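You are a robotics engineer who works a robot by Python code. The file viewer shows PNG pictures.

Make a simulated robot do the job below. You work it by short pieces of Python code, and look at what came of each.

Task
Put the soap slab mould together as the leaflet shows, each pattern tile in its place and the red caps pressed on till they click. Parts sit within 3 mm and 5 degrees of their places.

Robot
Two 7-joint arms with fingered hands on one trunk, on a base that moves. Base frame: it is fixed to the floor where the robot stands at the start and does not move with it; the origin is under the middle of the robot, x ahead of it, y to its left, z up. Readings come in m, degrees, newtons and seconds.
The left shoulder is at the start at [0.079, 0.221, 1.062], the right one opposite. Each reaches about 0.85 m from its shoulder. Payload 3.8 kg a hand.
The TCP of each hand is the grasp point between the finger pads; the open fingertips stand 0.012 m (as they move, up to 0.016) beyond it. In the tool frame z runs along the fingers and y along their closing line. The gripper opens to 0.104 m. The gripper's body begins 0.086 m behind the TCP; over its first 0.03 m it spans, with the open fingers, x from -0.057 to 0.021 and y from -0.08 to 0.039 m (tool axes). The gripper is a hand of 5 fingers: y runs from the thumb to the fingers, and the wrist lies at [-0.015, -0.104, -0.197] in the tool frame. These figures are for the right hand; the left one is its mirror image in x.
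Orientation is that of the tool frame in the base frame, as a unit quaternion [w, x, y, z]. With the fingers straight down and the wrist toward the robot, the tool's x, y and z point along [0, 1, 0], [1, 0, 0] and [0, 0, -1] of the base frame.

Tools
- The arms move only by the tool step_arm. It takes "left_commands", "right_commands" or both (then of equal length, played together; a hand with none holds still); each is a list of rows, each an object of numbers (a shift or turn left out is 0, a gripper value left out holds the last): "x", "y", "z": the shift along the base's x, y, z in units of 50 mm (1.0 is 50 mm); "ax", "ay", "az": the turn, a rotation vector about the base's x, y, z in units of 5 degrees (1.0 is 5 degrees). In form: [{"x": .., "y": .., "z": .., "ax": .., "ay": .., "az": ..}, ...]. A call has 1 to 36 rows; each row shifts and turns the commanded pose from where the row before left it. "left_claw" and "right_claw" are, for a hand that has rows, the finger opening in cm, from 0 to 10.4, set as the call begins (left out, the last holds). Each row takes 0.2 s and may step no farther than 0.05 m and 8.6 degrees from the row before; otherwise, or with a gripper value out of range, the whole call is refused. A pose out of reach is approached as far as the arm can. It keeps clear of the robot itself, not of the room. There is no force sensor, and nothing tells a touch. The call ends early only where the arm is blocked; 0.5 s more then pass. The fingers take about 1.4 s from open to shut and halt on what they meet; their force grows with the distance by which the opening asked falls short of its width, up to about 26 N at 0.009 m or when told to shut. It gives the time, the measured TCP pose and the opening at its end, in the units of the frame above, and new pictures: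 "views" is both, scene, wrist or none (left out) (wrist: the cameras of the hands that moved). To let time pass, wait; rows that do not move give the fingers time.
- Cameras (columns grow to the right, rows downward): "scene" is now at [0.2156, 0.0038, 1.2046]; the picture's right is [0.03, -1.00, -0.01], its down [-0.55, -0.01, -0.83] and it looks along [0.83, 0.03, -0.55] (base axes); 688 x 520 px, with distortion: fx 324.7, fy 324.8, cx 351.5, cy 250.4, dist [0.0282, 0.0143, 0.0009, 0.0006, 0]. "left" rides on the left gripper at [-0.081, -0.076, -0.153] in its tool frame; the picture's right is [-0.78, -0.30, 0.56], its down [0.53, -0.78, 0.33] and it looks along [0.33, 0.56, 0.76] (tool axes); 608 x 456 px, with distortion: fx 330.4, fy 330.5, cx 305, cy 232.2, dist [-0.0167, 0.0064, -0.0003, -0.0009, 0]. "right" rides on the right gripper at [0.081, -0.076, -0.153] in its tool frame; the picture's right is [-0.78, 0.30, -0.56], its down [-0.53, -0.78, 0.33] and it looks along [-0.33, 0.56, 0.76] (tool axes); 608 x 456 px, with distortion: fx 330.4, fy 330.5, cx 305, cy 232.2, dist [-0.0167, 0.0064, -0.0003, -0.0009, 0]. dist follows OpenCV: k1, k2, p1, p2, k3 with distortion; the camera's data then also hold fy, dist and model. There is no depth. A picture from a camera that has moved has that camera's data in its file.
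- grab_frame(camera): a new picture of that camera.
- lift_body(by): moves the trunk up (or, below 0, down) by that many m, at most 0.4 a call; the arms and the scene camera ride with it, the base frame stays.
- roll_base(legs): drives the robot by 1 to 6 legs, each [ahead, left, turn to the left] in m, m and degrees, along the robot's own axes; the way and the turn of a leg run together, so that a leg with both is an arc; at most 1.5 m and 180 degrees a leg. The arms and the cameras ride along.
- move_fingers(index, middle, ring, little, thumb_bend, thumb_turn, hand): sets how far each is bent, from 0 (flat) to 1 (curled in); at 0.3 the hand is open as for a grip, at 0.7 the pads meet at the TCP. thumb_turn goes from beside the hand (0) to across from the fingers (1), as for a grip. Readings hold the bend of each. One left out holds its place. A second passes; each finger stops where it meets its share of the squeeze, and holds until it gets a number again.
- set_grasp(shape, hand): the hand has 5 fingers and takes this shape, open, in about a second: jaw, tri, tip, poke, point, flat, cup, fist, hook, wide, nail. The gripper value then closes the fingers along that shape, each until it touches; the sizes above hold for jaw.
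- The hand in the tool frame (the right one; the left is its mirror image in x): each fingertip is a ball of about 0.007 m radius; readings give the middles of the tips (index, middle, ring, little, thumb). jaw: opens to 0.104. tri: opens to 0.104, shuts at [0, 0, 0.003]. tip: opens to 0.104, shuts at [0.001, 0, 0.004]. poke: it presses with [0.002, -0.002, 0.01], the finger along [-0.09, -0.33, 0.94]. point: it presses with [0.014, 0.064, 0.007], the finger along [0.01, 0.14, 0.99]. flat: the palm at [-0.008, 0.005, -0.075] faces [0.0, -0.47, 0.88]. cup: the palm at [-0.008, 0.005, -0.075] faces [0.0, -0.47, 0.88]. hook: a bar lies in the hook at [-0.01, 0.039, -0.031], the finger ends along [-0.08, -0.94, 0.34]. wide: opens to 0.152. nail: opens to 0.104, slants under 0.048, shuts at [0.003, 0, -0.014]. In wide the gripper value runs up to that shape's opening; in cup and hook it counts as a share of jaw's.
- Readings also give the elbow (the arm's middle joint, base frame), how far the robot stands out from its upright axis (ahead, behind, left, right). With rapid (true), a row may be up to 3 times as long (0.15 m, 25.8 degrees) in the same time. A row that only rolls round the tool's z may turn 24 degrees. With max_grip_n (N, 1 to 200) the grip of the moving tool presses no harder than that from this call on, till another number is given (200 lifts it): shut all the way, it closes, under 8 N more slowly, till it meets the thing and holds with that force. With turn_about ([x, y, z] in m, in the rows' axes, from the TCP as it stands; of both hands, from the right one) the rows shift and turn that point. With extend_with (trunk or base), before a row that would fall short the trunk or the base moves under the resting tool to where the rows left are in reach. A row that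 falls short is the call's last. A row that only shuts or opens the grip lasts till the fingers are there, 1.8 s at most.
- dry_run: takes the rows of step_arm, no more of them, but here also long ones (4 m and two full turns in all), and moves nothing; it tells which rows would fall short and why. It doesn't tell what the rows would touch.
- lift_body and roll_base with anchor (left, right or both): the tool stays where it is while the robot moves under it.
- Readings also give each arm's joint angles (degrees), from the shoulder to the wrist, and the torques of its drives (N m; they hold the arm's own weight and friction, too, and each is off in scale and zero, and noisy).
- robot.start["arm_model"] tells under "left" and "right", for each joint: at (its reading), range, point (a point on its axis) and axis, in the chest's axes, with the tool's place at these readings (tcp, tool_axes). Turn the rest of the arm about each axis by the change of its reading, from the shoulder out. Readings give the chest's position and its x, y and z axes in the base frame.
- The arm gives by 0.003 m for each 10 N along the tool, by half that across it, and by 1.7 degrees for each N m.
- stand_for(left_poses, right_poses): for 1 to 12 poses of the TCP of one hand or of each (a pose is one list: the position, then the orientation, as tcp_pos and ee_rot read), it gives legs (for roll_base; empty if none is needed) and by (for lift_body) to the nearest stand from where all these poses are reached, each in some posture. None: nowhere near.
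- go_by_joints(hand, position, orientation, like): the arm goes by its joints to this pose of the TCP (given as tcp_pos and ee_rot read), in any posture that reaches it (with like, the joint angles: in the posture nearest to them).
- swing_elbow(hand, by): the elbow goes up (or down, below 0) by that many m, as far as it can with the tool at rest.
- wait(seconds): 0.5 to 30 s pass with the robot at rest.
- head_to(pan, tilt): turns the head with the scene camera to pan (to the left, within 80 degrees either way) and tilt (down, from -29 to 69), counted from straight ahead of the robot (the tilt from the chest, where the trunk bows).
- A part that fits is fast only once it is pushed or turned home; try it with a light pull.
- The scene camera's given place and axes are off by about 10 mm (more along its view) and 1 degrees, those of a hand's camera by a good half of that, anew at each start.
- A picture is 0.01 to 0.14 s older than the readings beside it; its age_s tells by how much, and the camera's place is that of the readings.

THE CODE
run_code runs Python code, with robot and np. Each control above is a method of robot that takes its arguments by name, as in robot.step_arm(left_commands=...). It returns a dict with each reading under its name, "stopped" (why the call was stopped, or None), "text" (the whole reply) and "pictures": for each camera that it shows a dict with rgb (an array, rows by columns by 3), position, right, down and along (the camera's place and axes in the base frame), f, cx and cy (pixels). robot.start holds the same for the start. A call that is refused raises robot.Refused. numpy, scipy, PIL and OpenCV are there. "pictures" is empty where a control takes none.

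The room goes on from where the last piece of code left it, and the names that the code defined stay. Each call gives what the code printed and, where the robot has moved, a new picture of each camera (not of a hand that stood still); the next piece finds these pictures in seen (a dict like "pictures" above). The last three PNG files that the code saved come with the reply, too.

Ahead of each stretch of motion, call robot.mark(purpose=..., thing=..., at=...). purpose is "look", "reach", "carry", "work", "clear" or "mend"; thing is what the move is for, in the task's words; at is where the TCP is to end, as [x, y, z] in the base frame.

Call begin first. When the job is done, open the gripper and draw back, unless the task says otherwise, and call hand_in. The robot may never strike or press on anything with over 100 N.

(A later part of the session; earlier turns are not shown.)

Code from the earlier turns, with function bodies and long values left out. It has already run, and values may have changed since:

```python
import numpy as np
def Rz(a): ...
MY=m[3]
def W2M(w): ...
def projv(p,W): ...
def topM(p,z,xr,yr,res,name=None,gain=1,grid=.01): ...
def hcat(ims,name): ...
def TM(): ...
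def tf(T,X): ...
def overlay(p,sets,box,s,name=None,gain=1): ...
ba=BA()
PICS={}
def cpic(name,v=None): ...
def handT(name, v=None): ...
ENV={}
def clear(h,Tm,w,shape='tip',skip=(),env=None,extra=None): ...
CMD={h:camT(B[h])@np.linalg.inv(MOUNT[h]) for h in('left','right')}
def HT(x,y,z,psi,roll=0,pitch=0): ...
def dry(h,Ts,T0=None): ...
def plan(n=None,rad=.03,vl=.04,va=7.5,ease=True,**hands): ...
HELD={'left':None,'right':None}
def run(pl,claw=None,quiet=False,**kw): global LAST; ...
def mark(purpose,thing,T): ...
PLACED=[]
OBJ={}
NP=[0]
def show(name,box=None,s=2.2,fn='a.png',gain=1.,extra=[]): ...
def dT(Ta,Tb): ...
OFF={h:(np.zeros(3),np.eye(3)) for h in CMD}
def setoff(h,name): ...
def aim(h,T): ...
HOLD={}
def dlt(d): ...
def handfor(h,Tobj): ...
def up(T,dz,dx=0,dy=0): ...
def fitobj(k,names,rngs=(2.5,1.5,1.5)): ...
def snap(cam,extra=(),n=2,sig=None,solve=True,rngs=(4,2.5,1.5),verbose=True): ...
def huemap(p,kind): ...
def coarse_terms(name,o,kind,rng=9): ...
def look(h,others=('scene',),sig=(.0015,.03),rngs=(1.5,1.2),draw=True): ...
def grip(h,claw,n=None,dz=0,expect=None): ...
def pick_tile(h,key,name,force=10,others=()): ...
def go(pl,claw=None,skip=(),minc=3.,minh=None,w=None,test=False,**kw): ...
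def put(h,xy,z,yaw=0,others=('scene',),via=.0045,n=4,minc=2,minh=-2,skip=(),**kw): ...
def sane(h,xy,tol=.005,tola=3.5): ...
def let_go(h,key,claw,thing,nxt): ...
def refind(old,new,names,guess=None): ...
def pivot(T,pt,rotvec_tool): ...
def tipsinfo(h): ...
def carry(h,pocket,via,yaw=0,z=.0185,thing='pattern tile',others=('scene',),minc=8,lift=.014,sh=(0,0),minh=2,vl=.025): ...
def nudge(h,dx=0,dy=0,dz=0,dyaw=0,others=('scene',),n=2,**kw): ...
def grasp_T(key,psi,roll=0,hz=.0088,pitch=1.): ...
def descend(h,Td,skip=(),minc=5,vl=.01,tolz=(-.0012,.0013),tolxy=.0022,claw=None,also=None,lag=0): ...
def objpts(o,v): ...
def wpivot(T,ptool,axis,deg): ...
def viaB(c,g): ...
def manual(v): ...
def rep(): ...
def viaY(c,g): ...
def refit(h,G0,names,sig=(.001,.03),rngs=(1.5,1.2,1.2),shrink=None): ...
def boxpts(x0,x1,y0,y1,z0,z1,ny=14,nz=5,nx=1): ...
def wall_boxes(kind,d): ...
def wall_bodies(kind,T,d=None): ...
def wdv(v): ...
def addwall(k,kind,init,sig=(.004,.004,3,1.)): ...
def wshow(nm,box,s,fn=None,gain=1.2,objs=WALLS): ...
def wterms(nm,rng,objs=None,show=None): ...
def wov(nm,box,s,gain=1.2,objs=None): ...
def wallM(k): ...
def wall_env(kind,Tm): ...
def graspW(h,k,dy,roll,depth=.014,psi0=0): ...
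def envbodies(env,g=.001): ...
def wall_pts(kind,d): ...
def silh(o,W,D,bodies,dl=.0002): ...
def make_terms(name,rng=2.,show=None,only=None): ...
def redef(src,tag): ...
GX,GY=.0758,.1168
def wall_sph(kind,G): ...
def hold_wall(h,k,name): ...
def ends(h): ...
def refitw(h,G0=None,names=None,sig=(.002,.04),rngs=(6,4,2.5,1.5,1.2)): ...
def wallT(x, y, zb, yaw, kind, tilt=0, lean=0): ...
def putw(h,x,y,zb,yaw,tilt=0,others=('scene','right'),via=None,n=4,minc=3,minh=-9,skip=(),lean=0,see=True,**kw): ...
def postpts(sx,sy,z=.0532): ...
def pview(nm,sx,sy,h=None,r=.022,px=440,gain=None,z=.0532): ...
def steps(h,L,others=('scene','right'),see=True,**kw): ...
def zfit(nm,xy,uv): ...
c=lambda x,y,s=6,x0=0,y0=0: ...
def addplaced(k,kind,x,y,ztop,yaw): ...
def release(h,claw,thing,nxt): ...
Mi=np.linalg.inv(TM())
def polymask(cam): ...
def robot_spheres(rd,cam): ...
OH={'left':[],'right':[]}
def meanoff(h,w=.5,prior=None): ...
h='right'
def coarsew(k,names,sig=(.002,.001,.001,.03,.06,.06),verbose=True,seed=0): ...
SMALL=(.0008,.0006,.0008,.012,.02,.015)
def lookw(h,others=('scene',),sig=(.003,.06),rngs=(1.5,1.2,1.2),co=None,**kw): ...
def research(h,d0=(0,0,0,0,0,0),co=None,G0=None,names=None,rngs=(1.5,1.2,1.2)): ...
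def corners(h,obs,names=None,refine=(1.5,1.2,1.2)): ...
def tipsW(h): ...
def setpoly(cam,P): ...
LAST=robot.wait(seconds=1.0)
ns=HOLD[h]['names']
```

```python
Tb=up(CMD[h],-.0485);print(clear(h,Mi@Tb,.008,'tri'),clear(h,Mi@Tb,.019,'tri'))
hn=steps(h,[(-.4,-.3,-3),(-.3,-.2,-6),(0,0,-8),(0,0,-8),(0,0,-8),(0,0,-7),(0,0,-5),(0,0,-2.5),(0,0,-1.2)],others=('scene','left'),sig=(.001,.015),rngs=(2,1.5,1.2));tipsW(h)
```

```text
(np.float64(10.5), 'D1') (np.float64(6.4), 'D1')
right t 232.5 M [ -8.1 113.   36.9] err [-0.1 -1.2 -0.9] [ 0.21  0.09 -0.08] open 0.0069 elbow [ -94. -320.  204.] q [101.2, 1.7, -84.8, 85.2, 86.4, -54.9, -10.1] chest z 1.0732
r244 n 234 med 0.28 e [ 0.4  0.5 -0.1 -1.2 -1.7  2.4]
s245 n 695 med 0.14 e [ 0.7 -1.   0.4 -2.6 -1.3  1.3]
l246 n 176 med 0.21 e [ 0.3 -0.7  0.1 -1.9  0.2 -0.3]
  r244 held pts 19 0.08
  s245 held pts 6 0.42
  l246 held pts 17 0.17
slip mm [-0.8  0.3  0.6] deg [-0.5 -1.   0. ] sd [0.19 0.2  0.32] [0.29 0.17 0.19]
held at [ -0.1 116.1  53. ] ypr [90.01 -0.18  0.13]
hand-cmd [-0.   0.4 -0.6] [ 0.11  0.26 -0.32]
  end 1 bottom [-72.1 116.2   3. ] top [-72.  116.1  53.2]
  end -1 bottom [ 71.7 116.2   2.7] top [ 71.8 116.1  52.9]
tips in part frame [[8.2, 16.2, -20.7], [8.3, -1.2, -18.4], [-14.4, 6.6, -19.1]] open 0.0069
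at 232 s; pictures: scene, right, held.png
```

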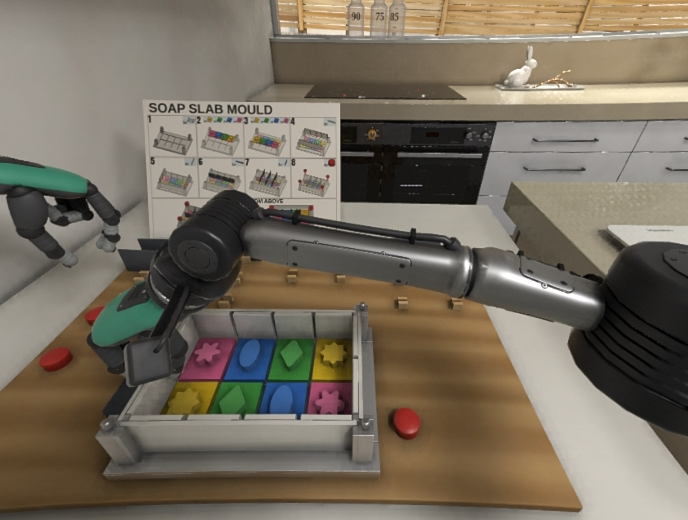

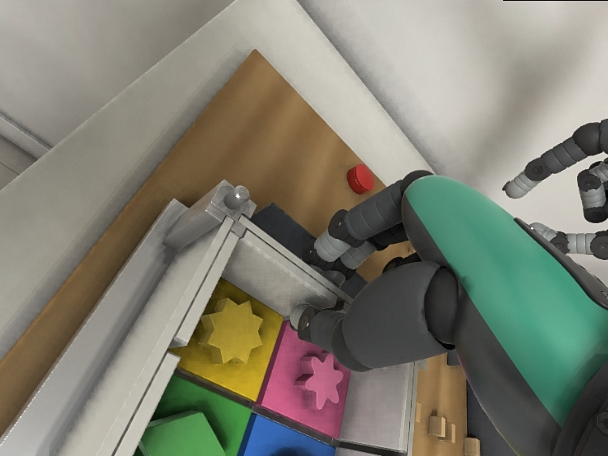

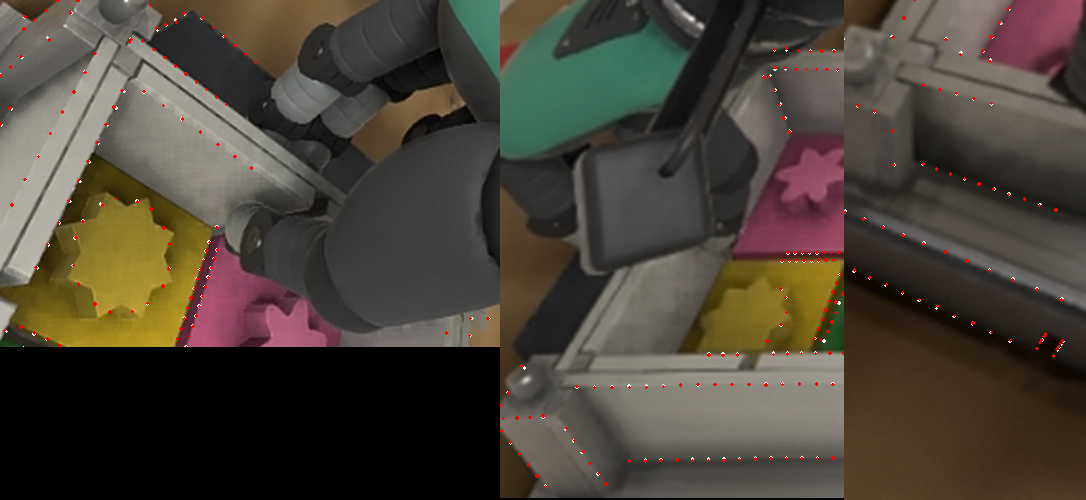

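```python
TparkR=HT(.08,-.26,.125,90,0)
release(h,1.9,'second short wall',TparkR)
addplaced('SW2p','SW',0,GY,.0525,90)
T0=CMD[h];go(plan(right=[up(T0,.055),HT(.03,-.02,.125,90,-3),TparkR],rad=.025,vl=.046),minc=2.5)
h='left';Tg=graspW(h,'DL',-.022,10,.016);print(W2M(Tg[:3,3]),clear(h,Mi@Tg,.018,'tri',skip=('DL',)))
mark('reach','long divider',Tg)
OFF[h]=(Rz(MY)@np.array([0,-.0024,-.0004]),np.eye(3))
go(plan(left=[HT(.24,.185,.10,-5,8),aim(h,up(Tg,.040))],rad=.025),claw={h:1.8},minc=5)
n=snap(h);print(*dT(handT(n),up(Tg,.040)));setoff(h,n)
nr,nsn=snap('right'),snap('scene')
for k in('LW1p','LW2p','SW1p','SW2p'): fitobj(k,[nr,nsn])
show(n,None,2,'a.png',1.5);show(nr,(100,0,440,230),4,'b.png',1.)
```

```text
right t 234.0 M [ -8.  113.   36.6] err [-0.  -1.2 -1.2] [ 0.22  0.08 -0.2 ] open 0.0175 elbow [ -94. -320.  204.] q [101.1, 1.7, -84.8, 85.2, 86.3, -54.8, -10.1] chest z 1.0732
tips [0.0086 0.0167 0.0048] [-0.009   0.0169  0.0046] [-0.0247 -0.0069 -0.0558] [-0.0003 -0.0179  0.0027] [0.62, 0.62, 0.96, 0.97, 0.63, 1.0]
right 12 rows; hand (3.2, 'SW2p', 1) load (99, '', 0) 
right t 237.0 M [  80.2 -262.4  125. ] err [ 0.2 -2.4  0. ] [-0.2  -0.36 -0.32] open 0.0175 elbow [-170. -528.  213.] q [99.5, 46.1, -66.2, 86.3, 113.6, -86.1, -48.3] chest z 1.073
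[0.2818 0.1664 0.0182] (np.float64(11.0), 'D2')
left 7 rows; hand (15.3, 'DL', 7) load (99, '', 0) 
left t 238.8 M [282.8 164.2  58. ] err [ 1.  -4.6 -0.5] [-0.05 -0.17 -0.06] open 0.0179 elbow [-128.  271.  235.] q [109.1, 39.8, -91.6, 65.4, 66.8, -64.6, 29.1] chest z 1.0716
l247 n 110 med 0.26 e [-0.2 -1.2  0.5 -4.4  2.5  0.4]
[-0.3 -1.3 -0.6] [-0.08  0.16  0.13]
hand-cmd [-0.3 -3.7 -1. ] [-0.08  0.16  0.13]
r248 n 901 med 0.16 e [ 0.8  0.6  0.5  1.9  1.5 -0.2]
s249 n 1112 med 0.15 e [ 0.5 -0.4  0.2 -0.8 -0.9  0.3]
LW1p [-76.1   0.1  52.6] [180.03   0.27   0.68] sd [0.06 0.98 0.1 ] [0.04 0.09 0.09] [np.float64(0.34), np.float64(0.14)]
LW2p [75.3  0.4 53. ] [ 0.08  0.03 -0.6 ] sd [0.1  0.14 0.16] [0.07 0.12 0.15] [np.float64(0.07), np.float64(0.15)]
SW1p [  -0.1 -116.6   52.1] [-90.12   0.2    0.76] sd [1.   0.07 0.09] [0.09 0.13 0.12] [np.float64(0.11), np.float64(0.14)]
SW2p [ -0.1 116.8  52.5] [90.1   0.04  0.19] sd [0.17 0.14 0.16] [0.17 0.21 0.41] [np.float64(0.1), np.float64(0.06)]
at 239 s; pictures: scene, right, left, a.png, b.png
```

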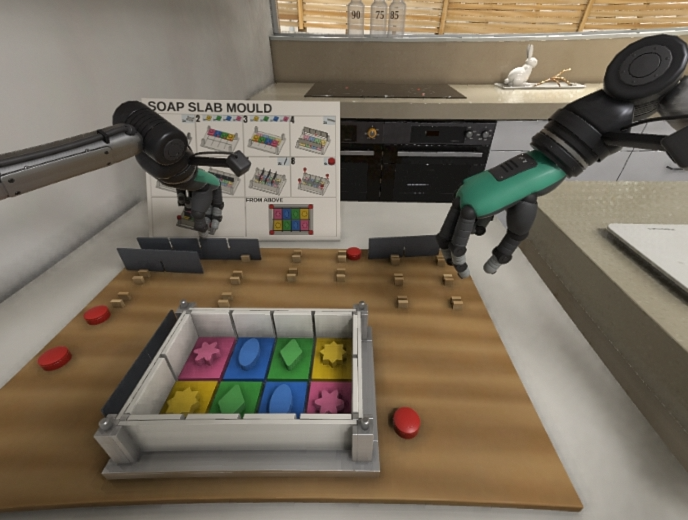

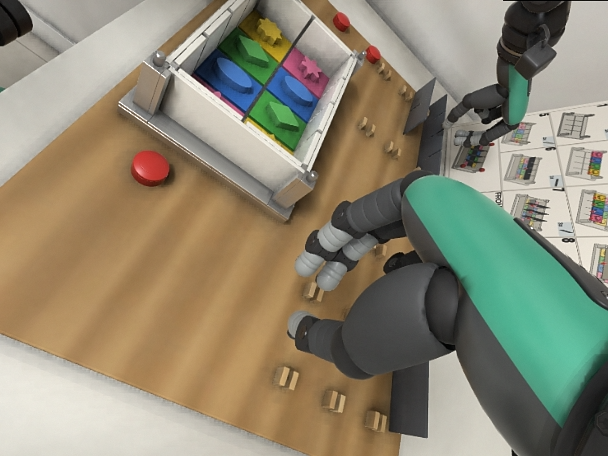

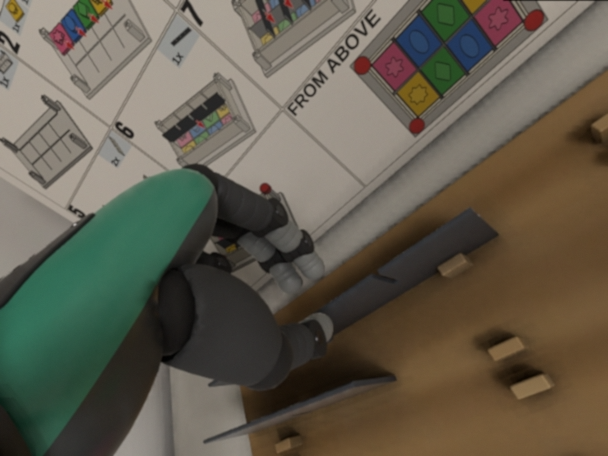

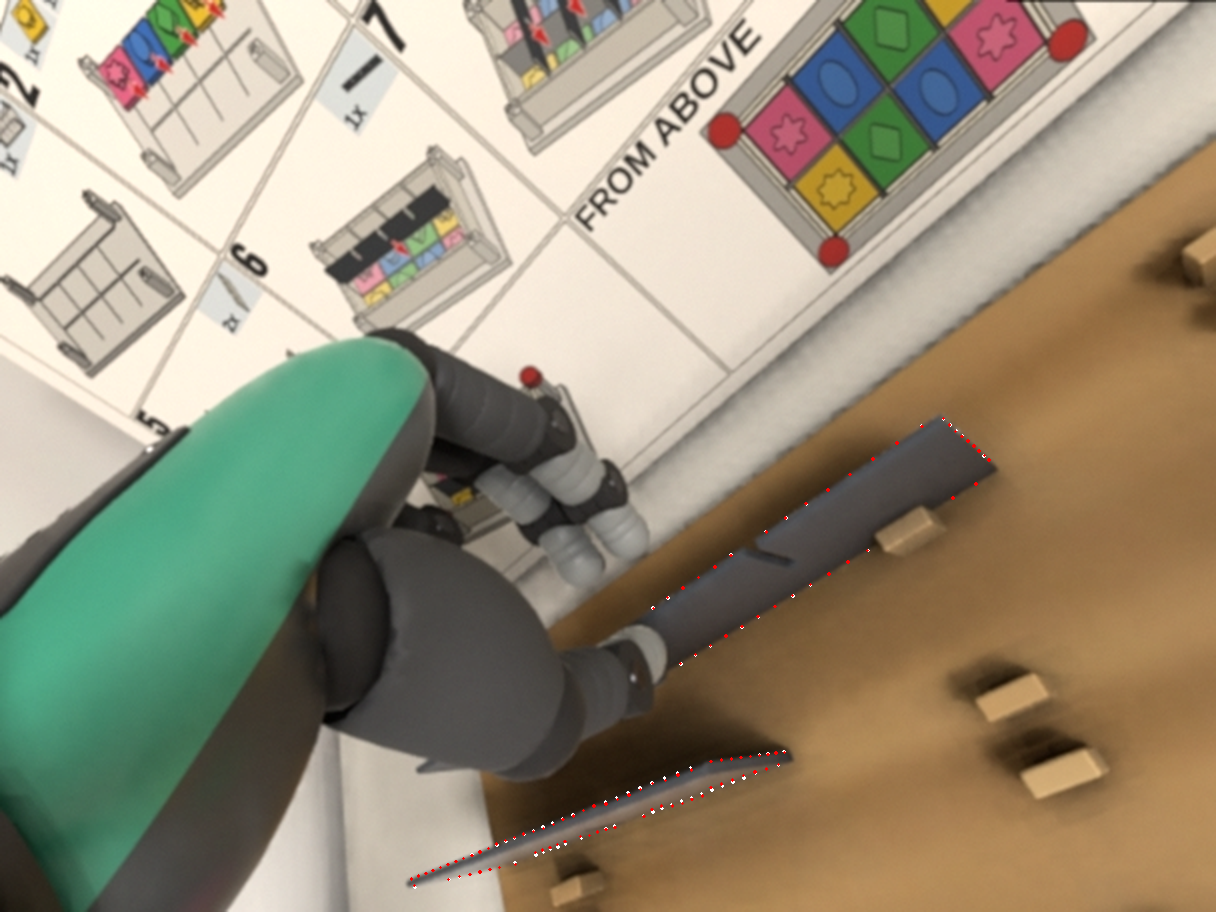

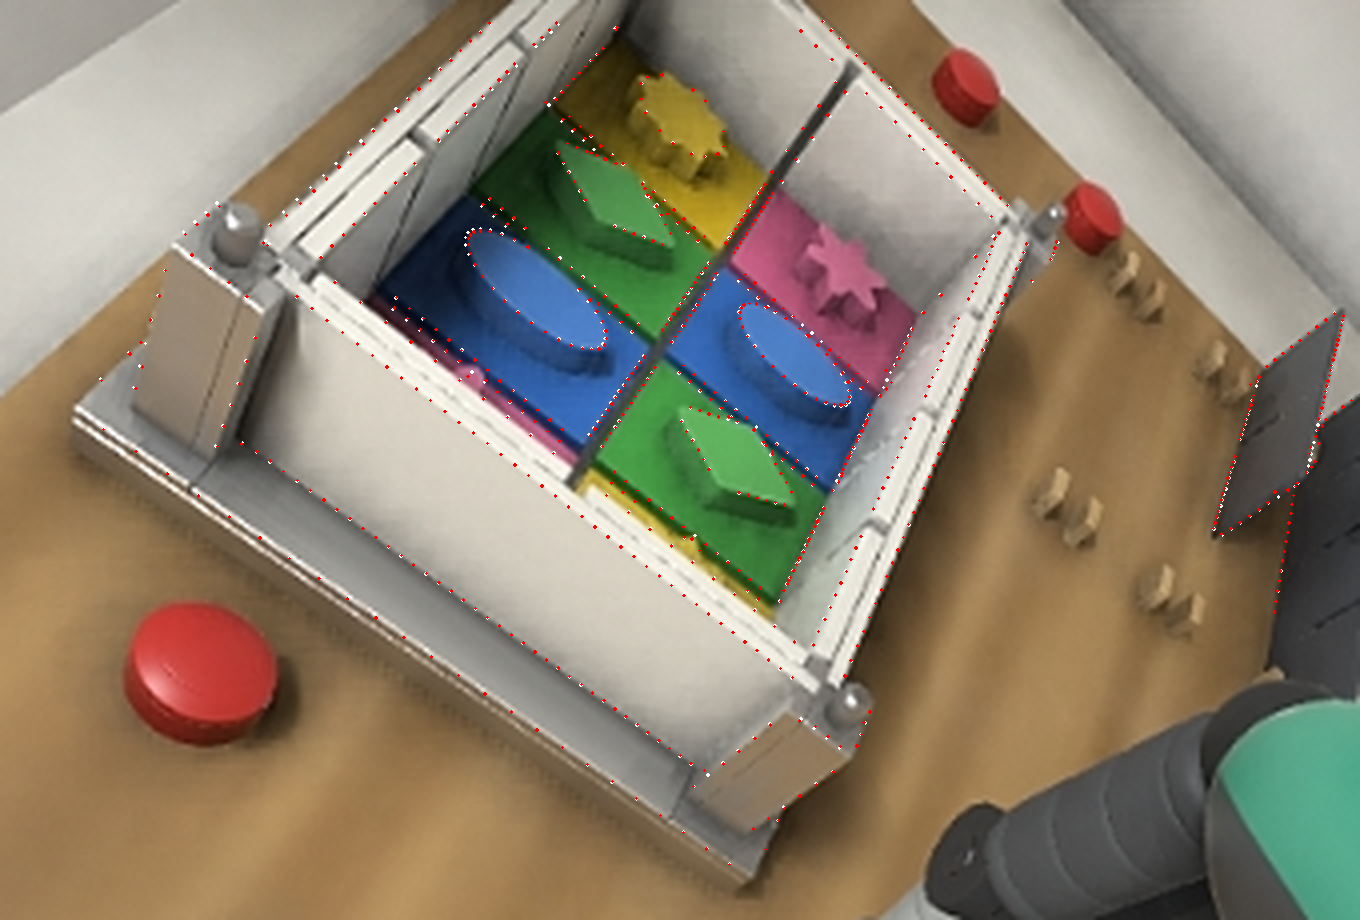

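```python
for k in PLACED[:8]: print(k,(ba.v[k][:3]*1000).round(1),ba.v[k][3:].round(1))
fitobj('D2',[n,nr,nsn]);ENV['D2']=wall_env('DS',wallM('D2'))
OFF[h]=(Rz(MY)@np.array([-.0002,-.003,-.0006]),OFF[h][1])
go(plan(vl=.013,left=[aim(h,Tg)]),minc=4,skip=('DL',))
n=snap(h);d=dT(handT(n),Tg);print('at grasp',*d)
assert np.abs(d[0]).max()<2.2
hold_wall(h,'DL',n)
r=grip(h,.02,n=9)
r=run({h:[CMD[h].copy()]})
print(np.array(LAST['left_fingertips']),LAST['left_bend'])
hn=lookw(h,('scene','right'),co=(.002,.001,.001,.01,.06,.03));tipsW(h)
```

```text
G2p21 [ 34.  -27.8   6.5] [ 0.  -0.3 -0. ]
B1bp43 [34.  26.8  6.4] [ 0.1 -0.3 -0.3]
P1p58 [34.3 82.3  6.4] [ 0.6 -0.4 -0. ]
Y1p70 [ 34.8 -82.7   6.3] [-0.3  0.1  0.1]
G1bp94 [-34.9  28.    6.5] [-0.1 -0.3 -0.3]
P2p105 [-34.4 -82.    6.3] [-0.6 -0.  -0.4]
B2p114 [-35.3 -27.3   6.5] [-0.1 -0.2 -0.2]
Y2p125 [-34.2  82.7   6.5] [ 0.4 -0.3  0.1]
D2 [  241.4   244.6 -3604. ] [0.] sd [ 0.05  0.19 41.44] [0.02] [np.float64(0.46), np.float64(0.07), np.float64(0.28)]
left 5 rows; hand (10.4, 'D2', 5) load (99, '', 0) 
left t 240.1 M [279.7 164.6  18.6] err [-2.2 -4.7 -0.1] [-0.21 -0.09  0.06] open 0.0179 elbow [-130.  271.  219.] q [105.3, 40.3, -92.0, 66.2, 64.2, -61.1, 31.3] chest z 1.0717
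l250 n 102 med 0.25 e [-0.5  0.4 -0.6 -1.3  1.7  0.8]
at grasp [-1.2 -1.3  1.3] [-0.1  -0.04 -0.02]
left t 241.6 M [281.8 165.5  17.5] err [-0.1 -3.9 -1.2] [-0.14 -0.01  0.07] open 0.001 elbow [-129.  268.  219.] q [105.2, 40.2, -92.0, 66.0, 64.2, -61.0, 31.2] chest z 1.0717
tips [-0.0082  0.0059  0.0031] [0.0087 0.0055 0.0039] [ 0.0253 -0.0063 -0.06  ] [ 0.0001 -0.0078  0.0022] [0.7, 0.7, 0.98, 0.99, 0.69, 1.0]
left t 242.3 M [281.9 165.4  17.5] err [-0.  -4.  -1.2] [-0.21 -0.09  0.06] open 0.0005 elbow [-130.  270.  218.] q [105.2, 40.2, -91.9, 66.0, 64.2, -61.0, 31.2] chest z 1.0717
[[-0.0075  0.006   0.0044]
 [ 0.0087  0.0055  0.0039]
 [ 0.0245 -0.0062 -0.0636]
 [ 0.0369 -0.0061 -0.0682]
 [ 0.0002 -0.0077  0.0016]] [0.7, 0.7, 1.0, 1.0, 0.69, 1.0]
l251 n 66 med 0.14 e [-0.9  0.4  0.  -0.1 -0.5  1. ]
s252 n 1056 med 0.13 e [ 0.3 -0.2 -0.2 -0.1 -0.8  0.1]
r253 n 870 med 0.13 e [ 0.5  0.3  0.5  1.9  2.  -0.2]
  coarse [-1.8 -0.4  0.3] [ 0.2 -1.6  0. ]
  l251 held pts 40 0.06
  s252 held pts 54 0.15
  r253 held pts 31 0.08
slip mm [-1.8 -0.2  0.1] deg [ 0.2 -1.6  0.1] sd [0.23 0.07 0.41] [0.14 0.15 0.08]
held at [280.7 189.1  33.8] ypr [ 0.2  -1.51  0.21]
hand-cmd [-0.7 -3.4  0.2] [-0.17 -0.03  0.14]
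  end 1 bottom [281.5 302.4 -13.6] top [280.3 302.3  34.2]
  end -1 bottom [282.3  76.1 -14.4] top [281.1  75.9  33.3]
tips in part frame [[6.0, -29.8, -20.5], [5.6, -13.9, -17.2], [-7.6, -22.6, -16.1]] open 0.0005
at 242 s; pictures: scene, left, held.png
```

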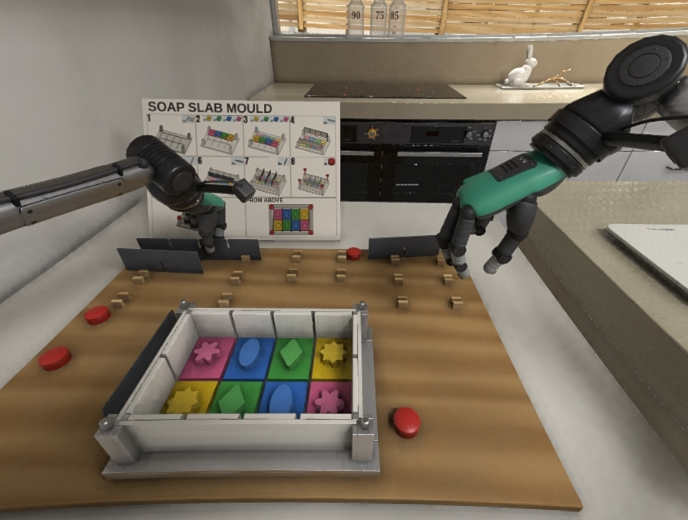

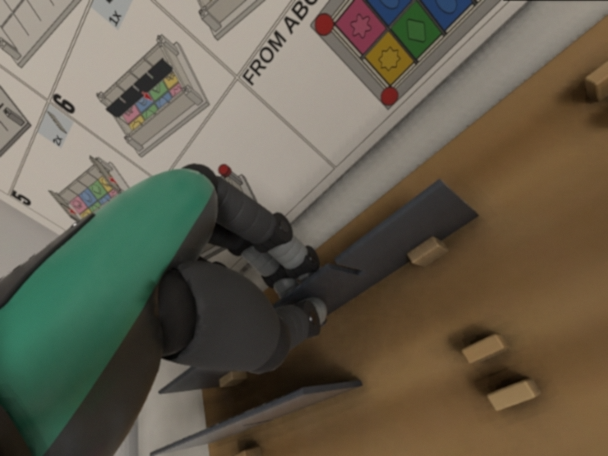

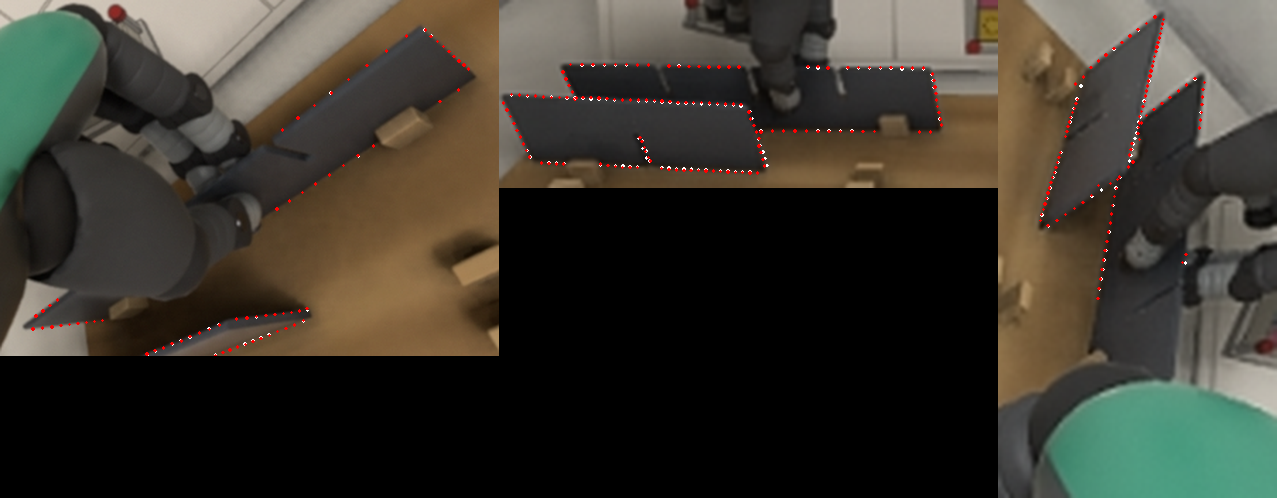

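```python
mark('carry','long divider',handfor(h,wallT(0,0,.001,0,'DL')))
go(plan(left=[up(CMD[h],.040)],vl=.014),minc=3,minh=-3,skip=('rackL4','rackL5'))
hn=lookw(h,('scene','right'),co=(.002,.001,.002,.05,.06,.05));tipsW(h)
```

```text
left 5 rows; hand (16.5, 'D2', 1) load (33.4, 'D2', 1) 
left t 243.8 M [280.5 165.8  60.2] err [-1.5 -3.5  1.5] [-0.06  0.07  0.24] open 0.0004 elbow [-127.  269.  230.] q [108.1, 40.1, -89.7, 65.6, 65.7, -65.2, 28.7] chest z 1.0717
l254 n 69 med 0.2 e [-0.3  0.5  0.  -2.  -0.8 -2.1]
s255 n 1056 med 0.14 e [ 0.3 -0.2 -0.2 -0.  -0.6  0.1]
r256 n 869 med 0.13 e [ 0.5  0.4  0.5  1.9  2.1 -0.3]
  coarse [ 0.6 -0.1 -0. ] [-0.2  4.9  2.5]
  l254 held pts 56 0.11
  s255 held pts 75 0.28
  r256 held pts 43 0.26
slip mm [ 0.1 -0.1  1.2] deg [-0.2  4.8  2.3] sd [0.12 0.06 0.22] [0.08 0.12 0.05]
held at [280.  189.8  75. ] ypr [2.57 3.38 0.05]
hand-cmd [-1.4 -2.5  0.3] [-0.13  0.05  0.19]
  end 1 bottom [272.2 302.8  27.4] top [275.  302.9  75.1]
  end -1 bottom [282.3  76.7  27.2] top [285.1  76.7  74.9]
tips in part frame [[6.5, -29.8, -21.2], [6.5, -14.0, -18.0], [-7.1, -22.2, -18.0]] open 0.0004
at 244 s; pictures: scene, left, held.png
```

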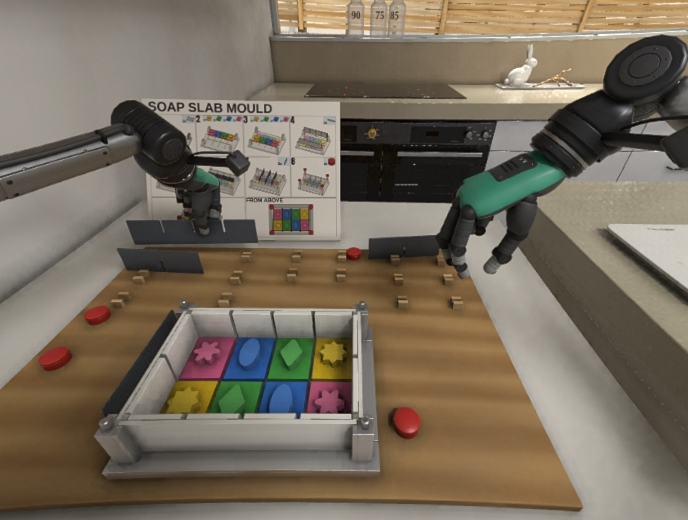

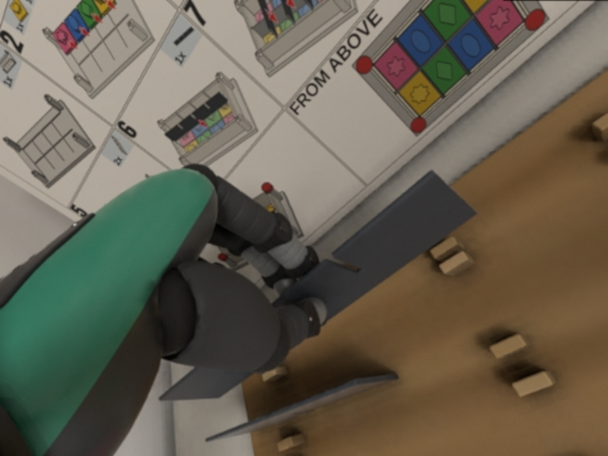

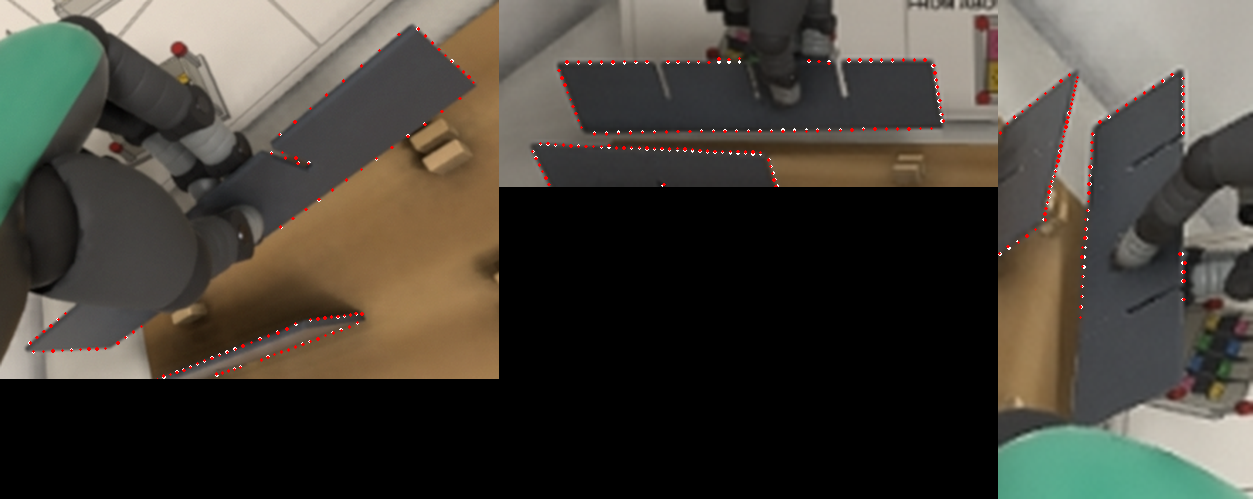

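```python
OFF[h]=(Rz(MY)@np.array([-.0003,-.002,-.0002]),np.eye(3))
W_=[aim(h,handfor(h,wallT(.272,.18,.070,2,'DL',0,2))),aim(h,handfor(h,wallT(.15,.09,.086,1,'DL'))),aim(h,handfor(h,wallT(.02,.008,.080,0,'DL'))),aim(h,handfor(h,wallT(0,0,.065,0,'DL')))]
print(dry(h,W_+[aim(h,handfor(h,wallT(0,0,0,0,'DL')))]))
go(plan(left=W_,rad=.025,vl=.033),minc=8,minh=6)
hn=lookw(h,('scene','right'),co=(.002,.001,.002,.03,.05,.04));tipsW(h)
```

```text
every row is in reach
left 14 rows; hand (37.1, 'D2', 1) load (12.7, 'SW2p', 14) 
left t 247.1 M [ -2.3 -24.5  96.2] err [-3.1 -3.5 -0.8] [0.09 0.11 0.05] open 0.0004 elbow [-151.  287.  276.] q [118.2, 44.7, -89.0, 132.6, 63.7, -97.1, 80.9] chest z 1.0722
l257 n 578 med 0.22 e [ 0.1 -0.5 -0.2  1.6  0.8 -1.9]
s258 n 660 med 0.13 e [ 0.3 -0.5  0.2 -1.3 -0.9 -0.3]
r259 n 748 med 0.16 e [-0.4 -0.3  0.3  1.3  1.1 -1. ]
  coarse [ 0.8  0.  -1. ] [-0.2  1.2  0.5]
  l257 held pts 53 0.14
  s258 held pts 36 0.26
  r259 held pts 50 0.13
slip mm [ 0.7 -0.1 -0.8] deg [-0.2  0.9  0.5] sd [0.08 0.06 0.13] [0.08 0.09 0.04]
held at [ -1.6  -0.5 112.1] ypr [ 0.6   0.87 -0.28]
hand-cmd [-2.6 -2.5 -0. ] [-0.05 -0.03  0.08]
  end 1 bottom [ -3.5 112.4  63.8] top [ -2.8 112.6 111.6]
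  end -1 bottom [  -1.2 -114.    64.9] top [  -0.4 -113.7  112.7]
tips in part frame [[5.9, -29.7, -20.4], [6.0, -13.9, -17.1], [-7.5, -22.0, -17.9]] open 0.0004
at 247 s; pictures: scene, left, held.png
```

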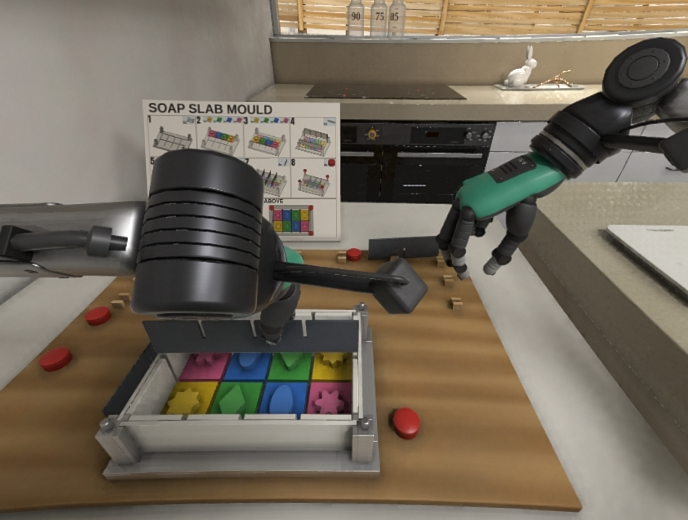

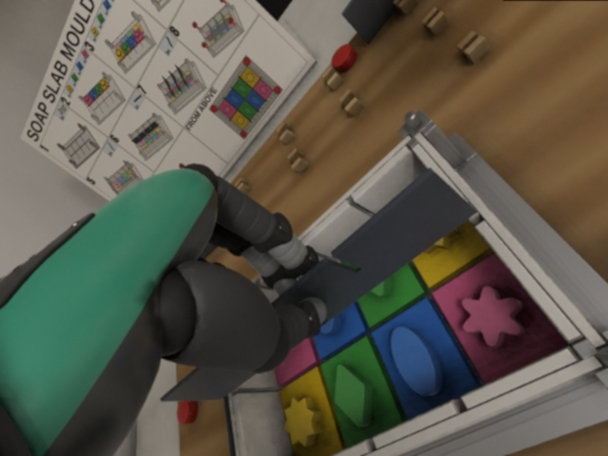

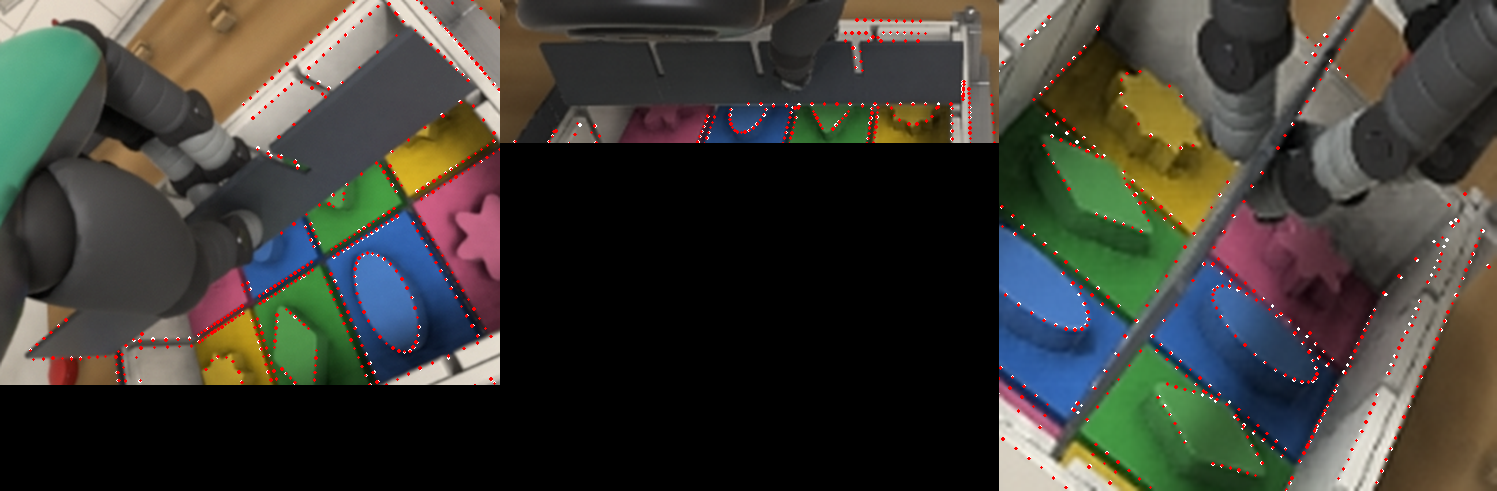

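```python
ims=[topM(cpic('l257'),.0523,(-.012,.012),(-.123,-.099),.00006,None,1.6,.002),topM(cpic('r248'),.0523,(-.012,.012),(-.123,-.099),.00006,None,1.,.002),topM(cpic('r248'),.0524,(-.012,.012),(.099,.123),.00006,None,1.,.002),topM(cpic('r222'),.0524,(-.012,.012),(.099,.123),.00006,None,1.,.002)]
hcat(ims[:3],'a.png')
```

```text
at 247 s; pictures: a.png
```

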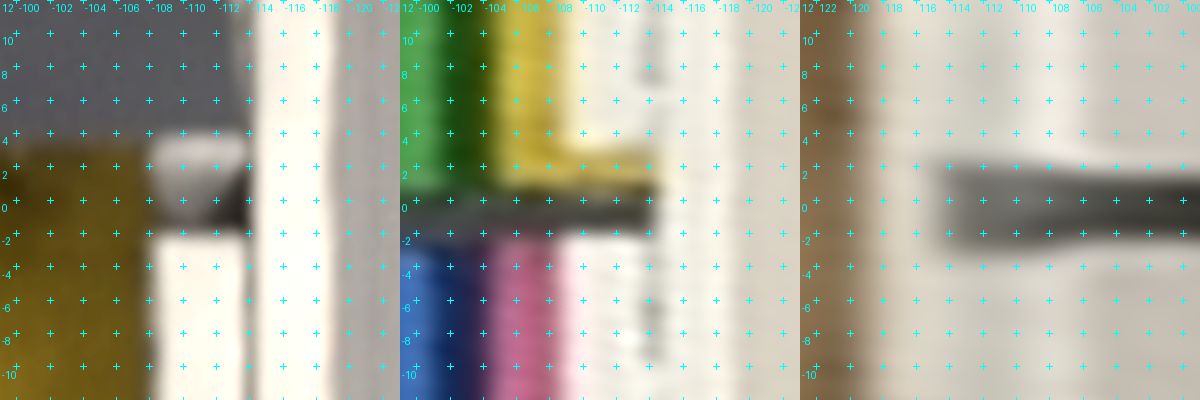

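```python
OH['left']=[];meanoff('left',prior=(-1.2,-2.4,-.2))
hn=putw(h,0,0,.0555,.2,others=('scene','right'),via=.004,n=4,co=SMALL);tipsW(h)
```

```text
aim off [-1.9 -2.4 -0.1]
left 4 rows; hand (57.5, 'LW2p', 4) load (3.0, 'SW1p', 4) 
left t 248.2 M [  1.2 -25.   86.5] err [-0.6 -4.7 -1.6] [ 0.29  0.16 -0.11] open 0.0 elbow [-148.  290.  271.] q [117.3, 44.7, -90.1, 133.0, 61.3, -96.5, 81.0] chest z 1.0722
l260 n 534 med 0.21 e [ 0.5  0.3 -0.6  0.8 -0.5 -0.8]
s261 n 596 med 0.15 e [ 0.3 -0.2  0.1 -0.5 -1.  -0.4]
r262 n 770 med 0.17 e [-0.5 -0.4  0.2  1.2  1.1 -1.1]
  coarse [-0.4  0.3  0.2] [-0.2  1.1 -0.3]
  l260 held pts 36 0.21
  s261 held pts 26 0.38
  r262 held pts 45 0.22
slip mm [-0.1  0.3 -0.3] deg [-0.4  1.6 -0.5] sd [0.09 0.07 0.15] [0.09 0.15 0.05]
held at [  1.1  -0.7 103.4] ypr [-0.43  1.82 -0.24]
hand-cmd [-0.8 -3.5  0.3] [ 0.15  0.14 -0.02]
  end 1 bottom [  0.4 112.3  55.2] top [  1.9 112.5 102.9]
  end -1 bottom [  -1.3 -114.1   56.1] top [   0.2 -113.9  103.9]
tips in part frame [[6.9, -29.9, -20.1], [6.7, -14.0, -16.7], [-7.2, -22.6, -19.3]] open 0.0
at 248 s; pictures: scene, left, held.png
```

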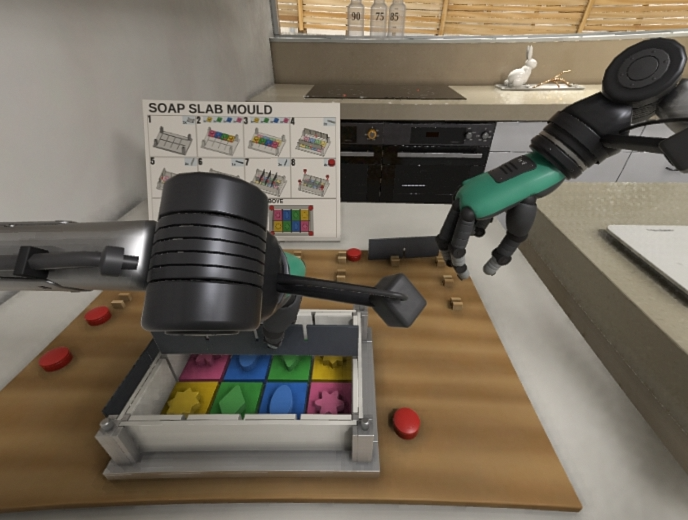

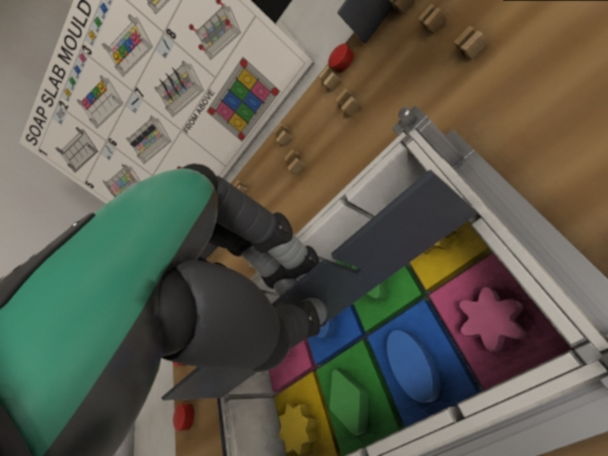

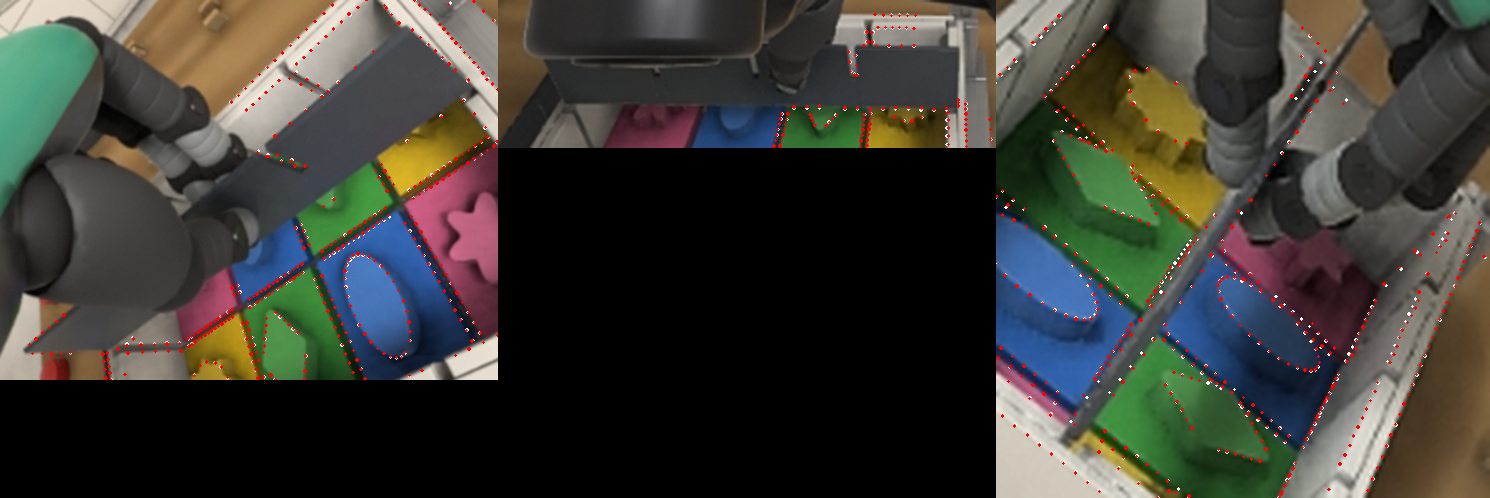

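```python
def joint(h,groups,G0,sig=(.001,.02),rngs=(2.5,1.5,1.2),skip=()):
    kk='J%d'%NP[0];ba.par(kk,np.zeros(6),[sig[0]]*3+[sig[1]]*3);ks=[]
    for ns in groups:
        k=[o for o in PICS[ns[0]]['objs'] if o[0]=='h'][0];ks.append(k)
        OBJ[k]['T']=lambda v,hn=ns[0]:handT(hn,v)@G0@dlt(v[kk]);OBJ[k]['deps']=[kk,'e'+ns[0]]
    for rng in rngs:
        t=[(f,list(dict.fromkeys(d)),rb_) for ns,k in zip(groups,ks) for nm in ns if nm not in skip for f,d,rb_ in make_terms(nm,rng,only=[k])]
        ba.solve(t,[kk])
    print('joint',(ba.v[kk][:3]*1000).round(1),np.degrees(ba.v[kk][3:]).round(2),[(nm,len(t[0](ba.v)),np.median(np.abs(t[0](ba.v))*.4).round(2).item()) for ns,k in zip(groups,ks) for nm in ns for t in make_terms(nm,1.5,only=[k])])
    HOLD[h]['G']=G0@dlt(ba.v[kk]);HOLD[h]['Tm']=np.linalg.inv(TM())@handT(groups[-1][0])@HOLD[h]['G'];HELD[h]=wall_sph(HOLD[h]['kind'],HOLD[h]['G']);ends(h)
    for ns,k in zip(groups,ks): OBJ[k]['T']=lambda v,hn=ns[0],G=HOLD[h]['G'].copy(),k=k:handT(hn,v)@G@dlt(v[k]);OBJ[k]['deps']=[k,'e'+ns[0]];ba.v[k][:]=0
G254=np.linalg.inv(handT('l254'))@OBJ['h254']['T'](ba.v)
joint(h,[['l254','s255','r256'],['l257','s258','r259'],['l260','s261','r262']],G254)
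def hshow(nm,k,box,s,gain=1.3):
    t,sets=make_terms(nm,1.5,True,only=[k]);T,q=objpts(k,ba.v);p=cpic(nm);return overlay(p,[(projv(p,tf(T,q[:,:3])),'cyan')]+sets,box,s,None,gain)
hcat([hshow('l260','h260',(150,150,490,410),3,1.6),hshow('r262','h260',(225,0,335,135),6,1.2)],'a.png')
```

```text
joint [ 0.3  0.  -0.3] [-0.05  0.4   0.11] [('l254', 56, 0.21), ('s255', 75, 0.23), ('r256', 44, 0.11), ('l257', 52, 0.69), ('s258', 36, 0.32), ('r259', 45, 0.3), ('l260', 53, 0.32), ('s261', 27, 0.27), ('r262', 50, 0.18)]
  end 1 bottom [  1.7 112.5  57.3] top [  1.4 112.2 105.1]
  end -1 bottom [   0.5 -113.9   55.8] top [   0.2 -114.2  103.6]
at 248 s; pictures: a.png
```

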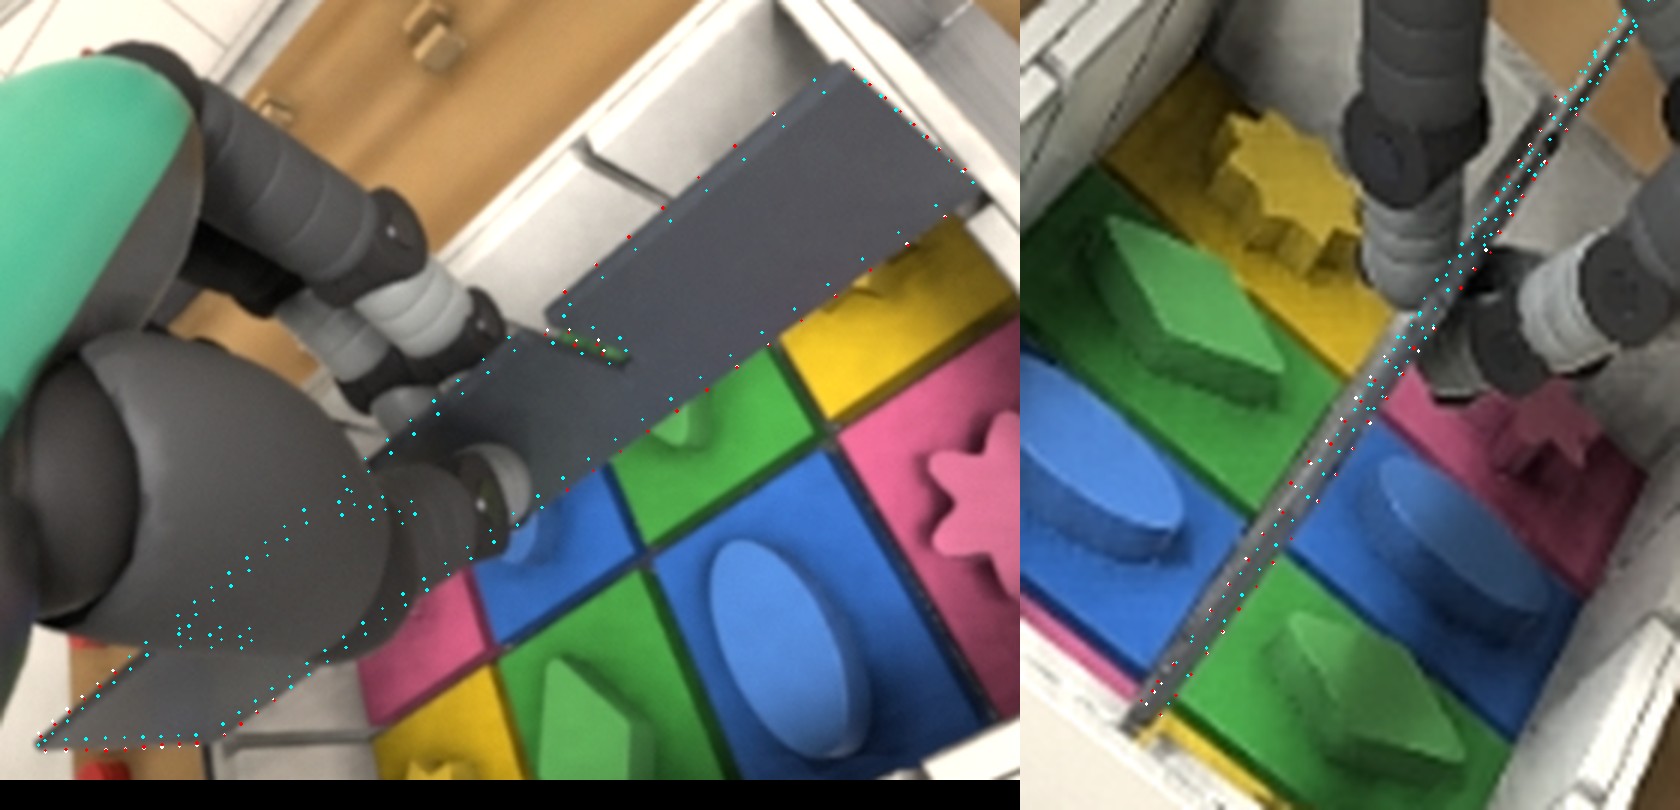

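```python
refitw(h,HOLD[h]['G'],['l260','s261','r262'],(.0006,.01),(1.5,1.2,1.0))
hcat([hshow('l260','h260',(150,150,490,410),3,1.6),hshow('r262','h260',(225,0,335,135),6,1.2)],'a.png')
```

```text
[(53, np.float64(0.25)), (27, np.float64(0.21)), (51, np.float64(0.16))]
slip mm [ 0.2  0.2 -0.8] deg [-0.5  0.  -0.1] held at [  1.   -0.8 103.5] ypr [-0.38 -0.32 -0.09]
hand-cmd [-0.8 -3.5  0.3] [ 0.16  0.13 -0.02]
  end 1 bottom [  2.  112.4  55.5] top [  1.7 112.4 103.3]
  end -1 bottom [   0.5 -114.    55.9] top [   0.2 -113.9  103.7]
at 248 s; pictures: held.png, a.png
```

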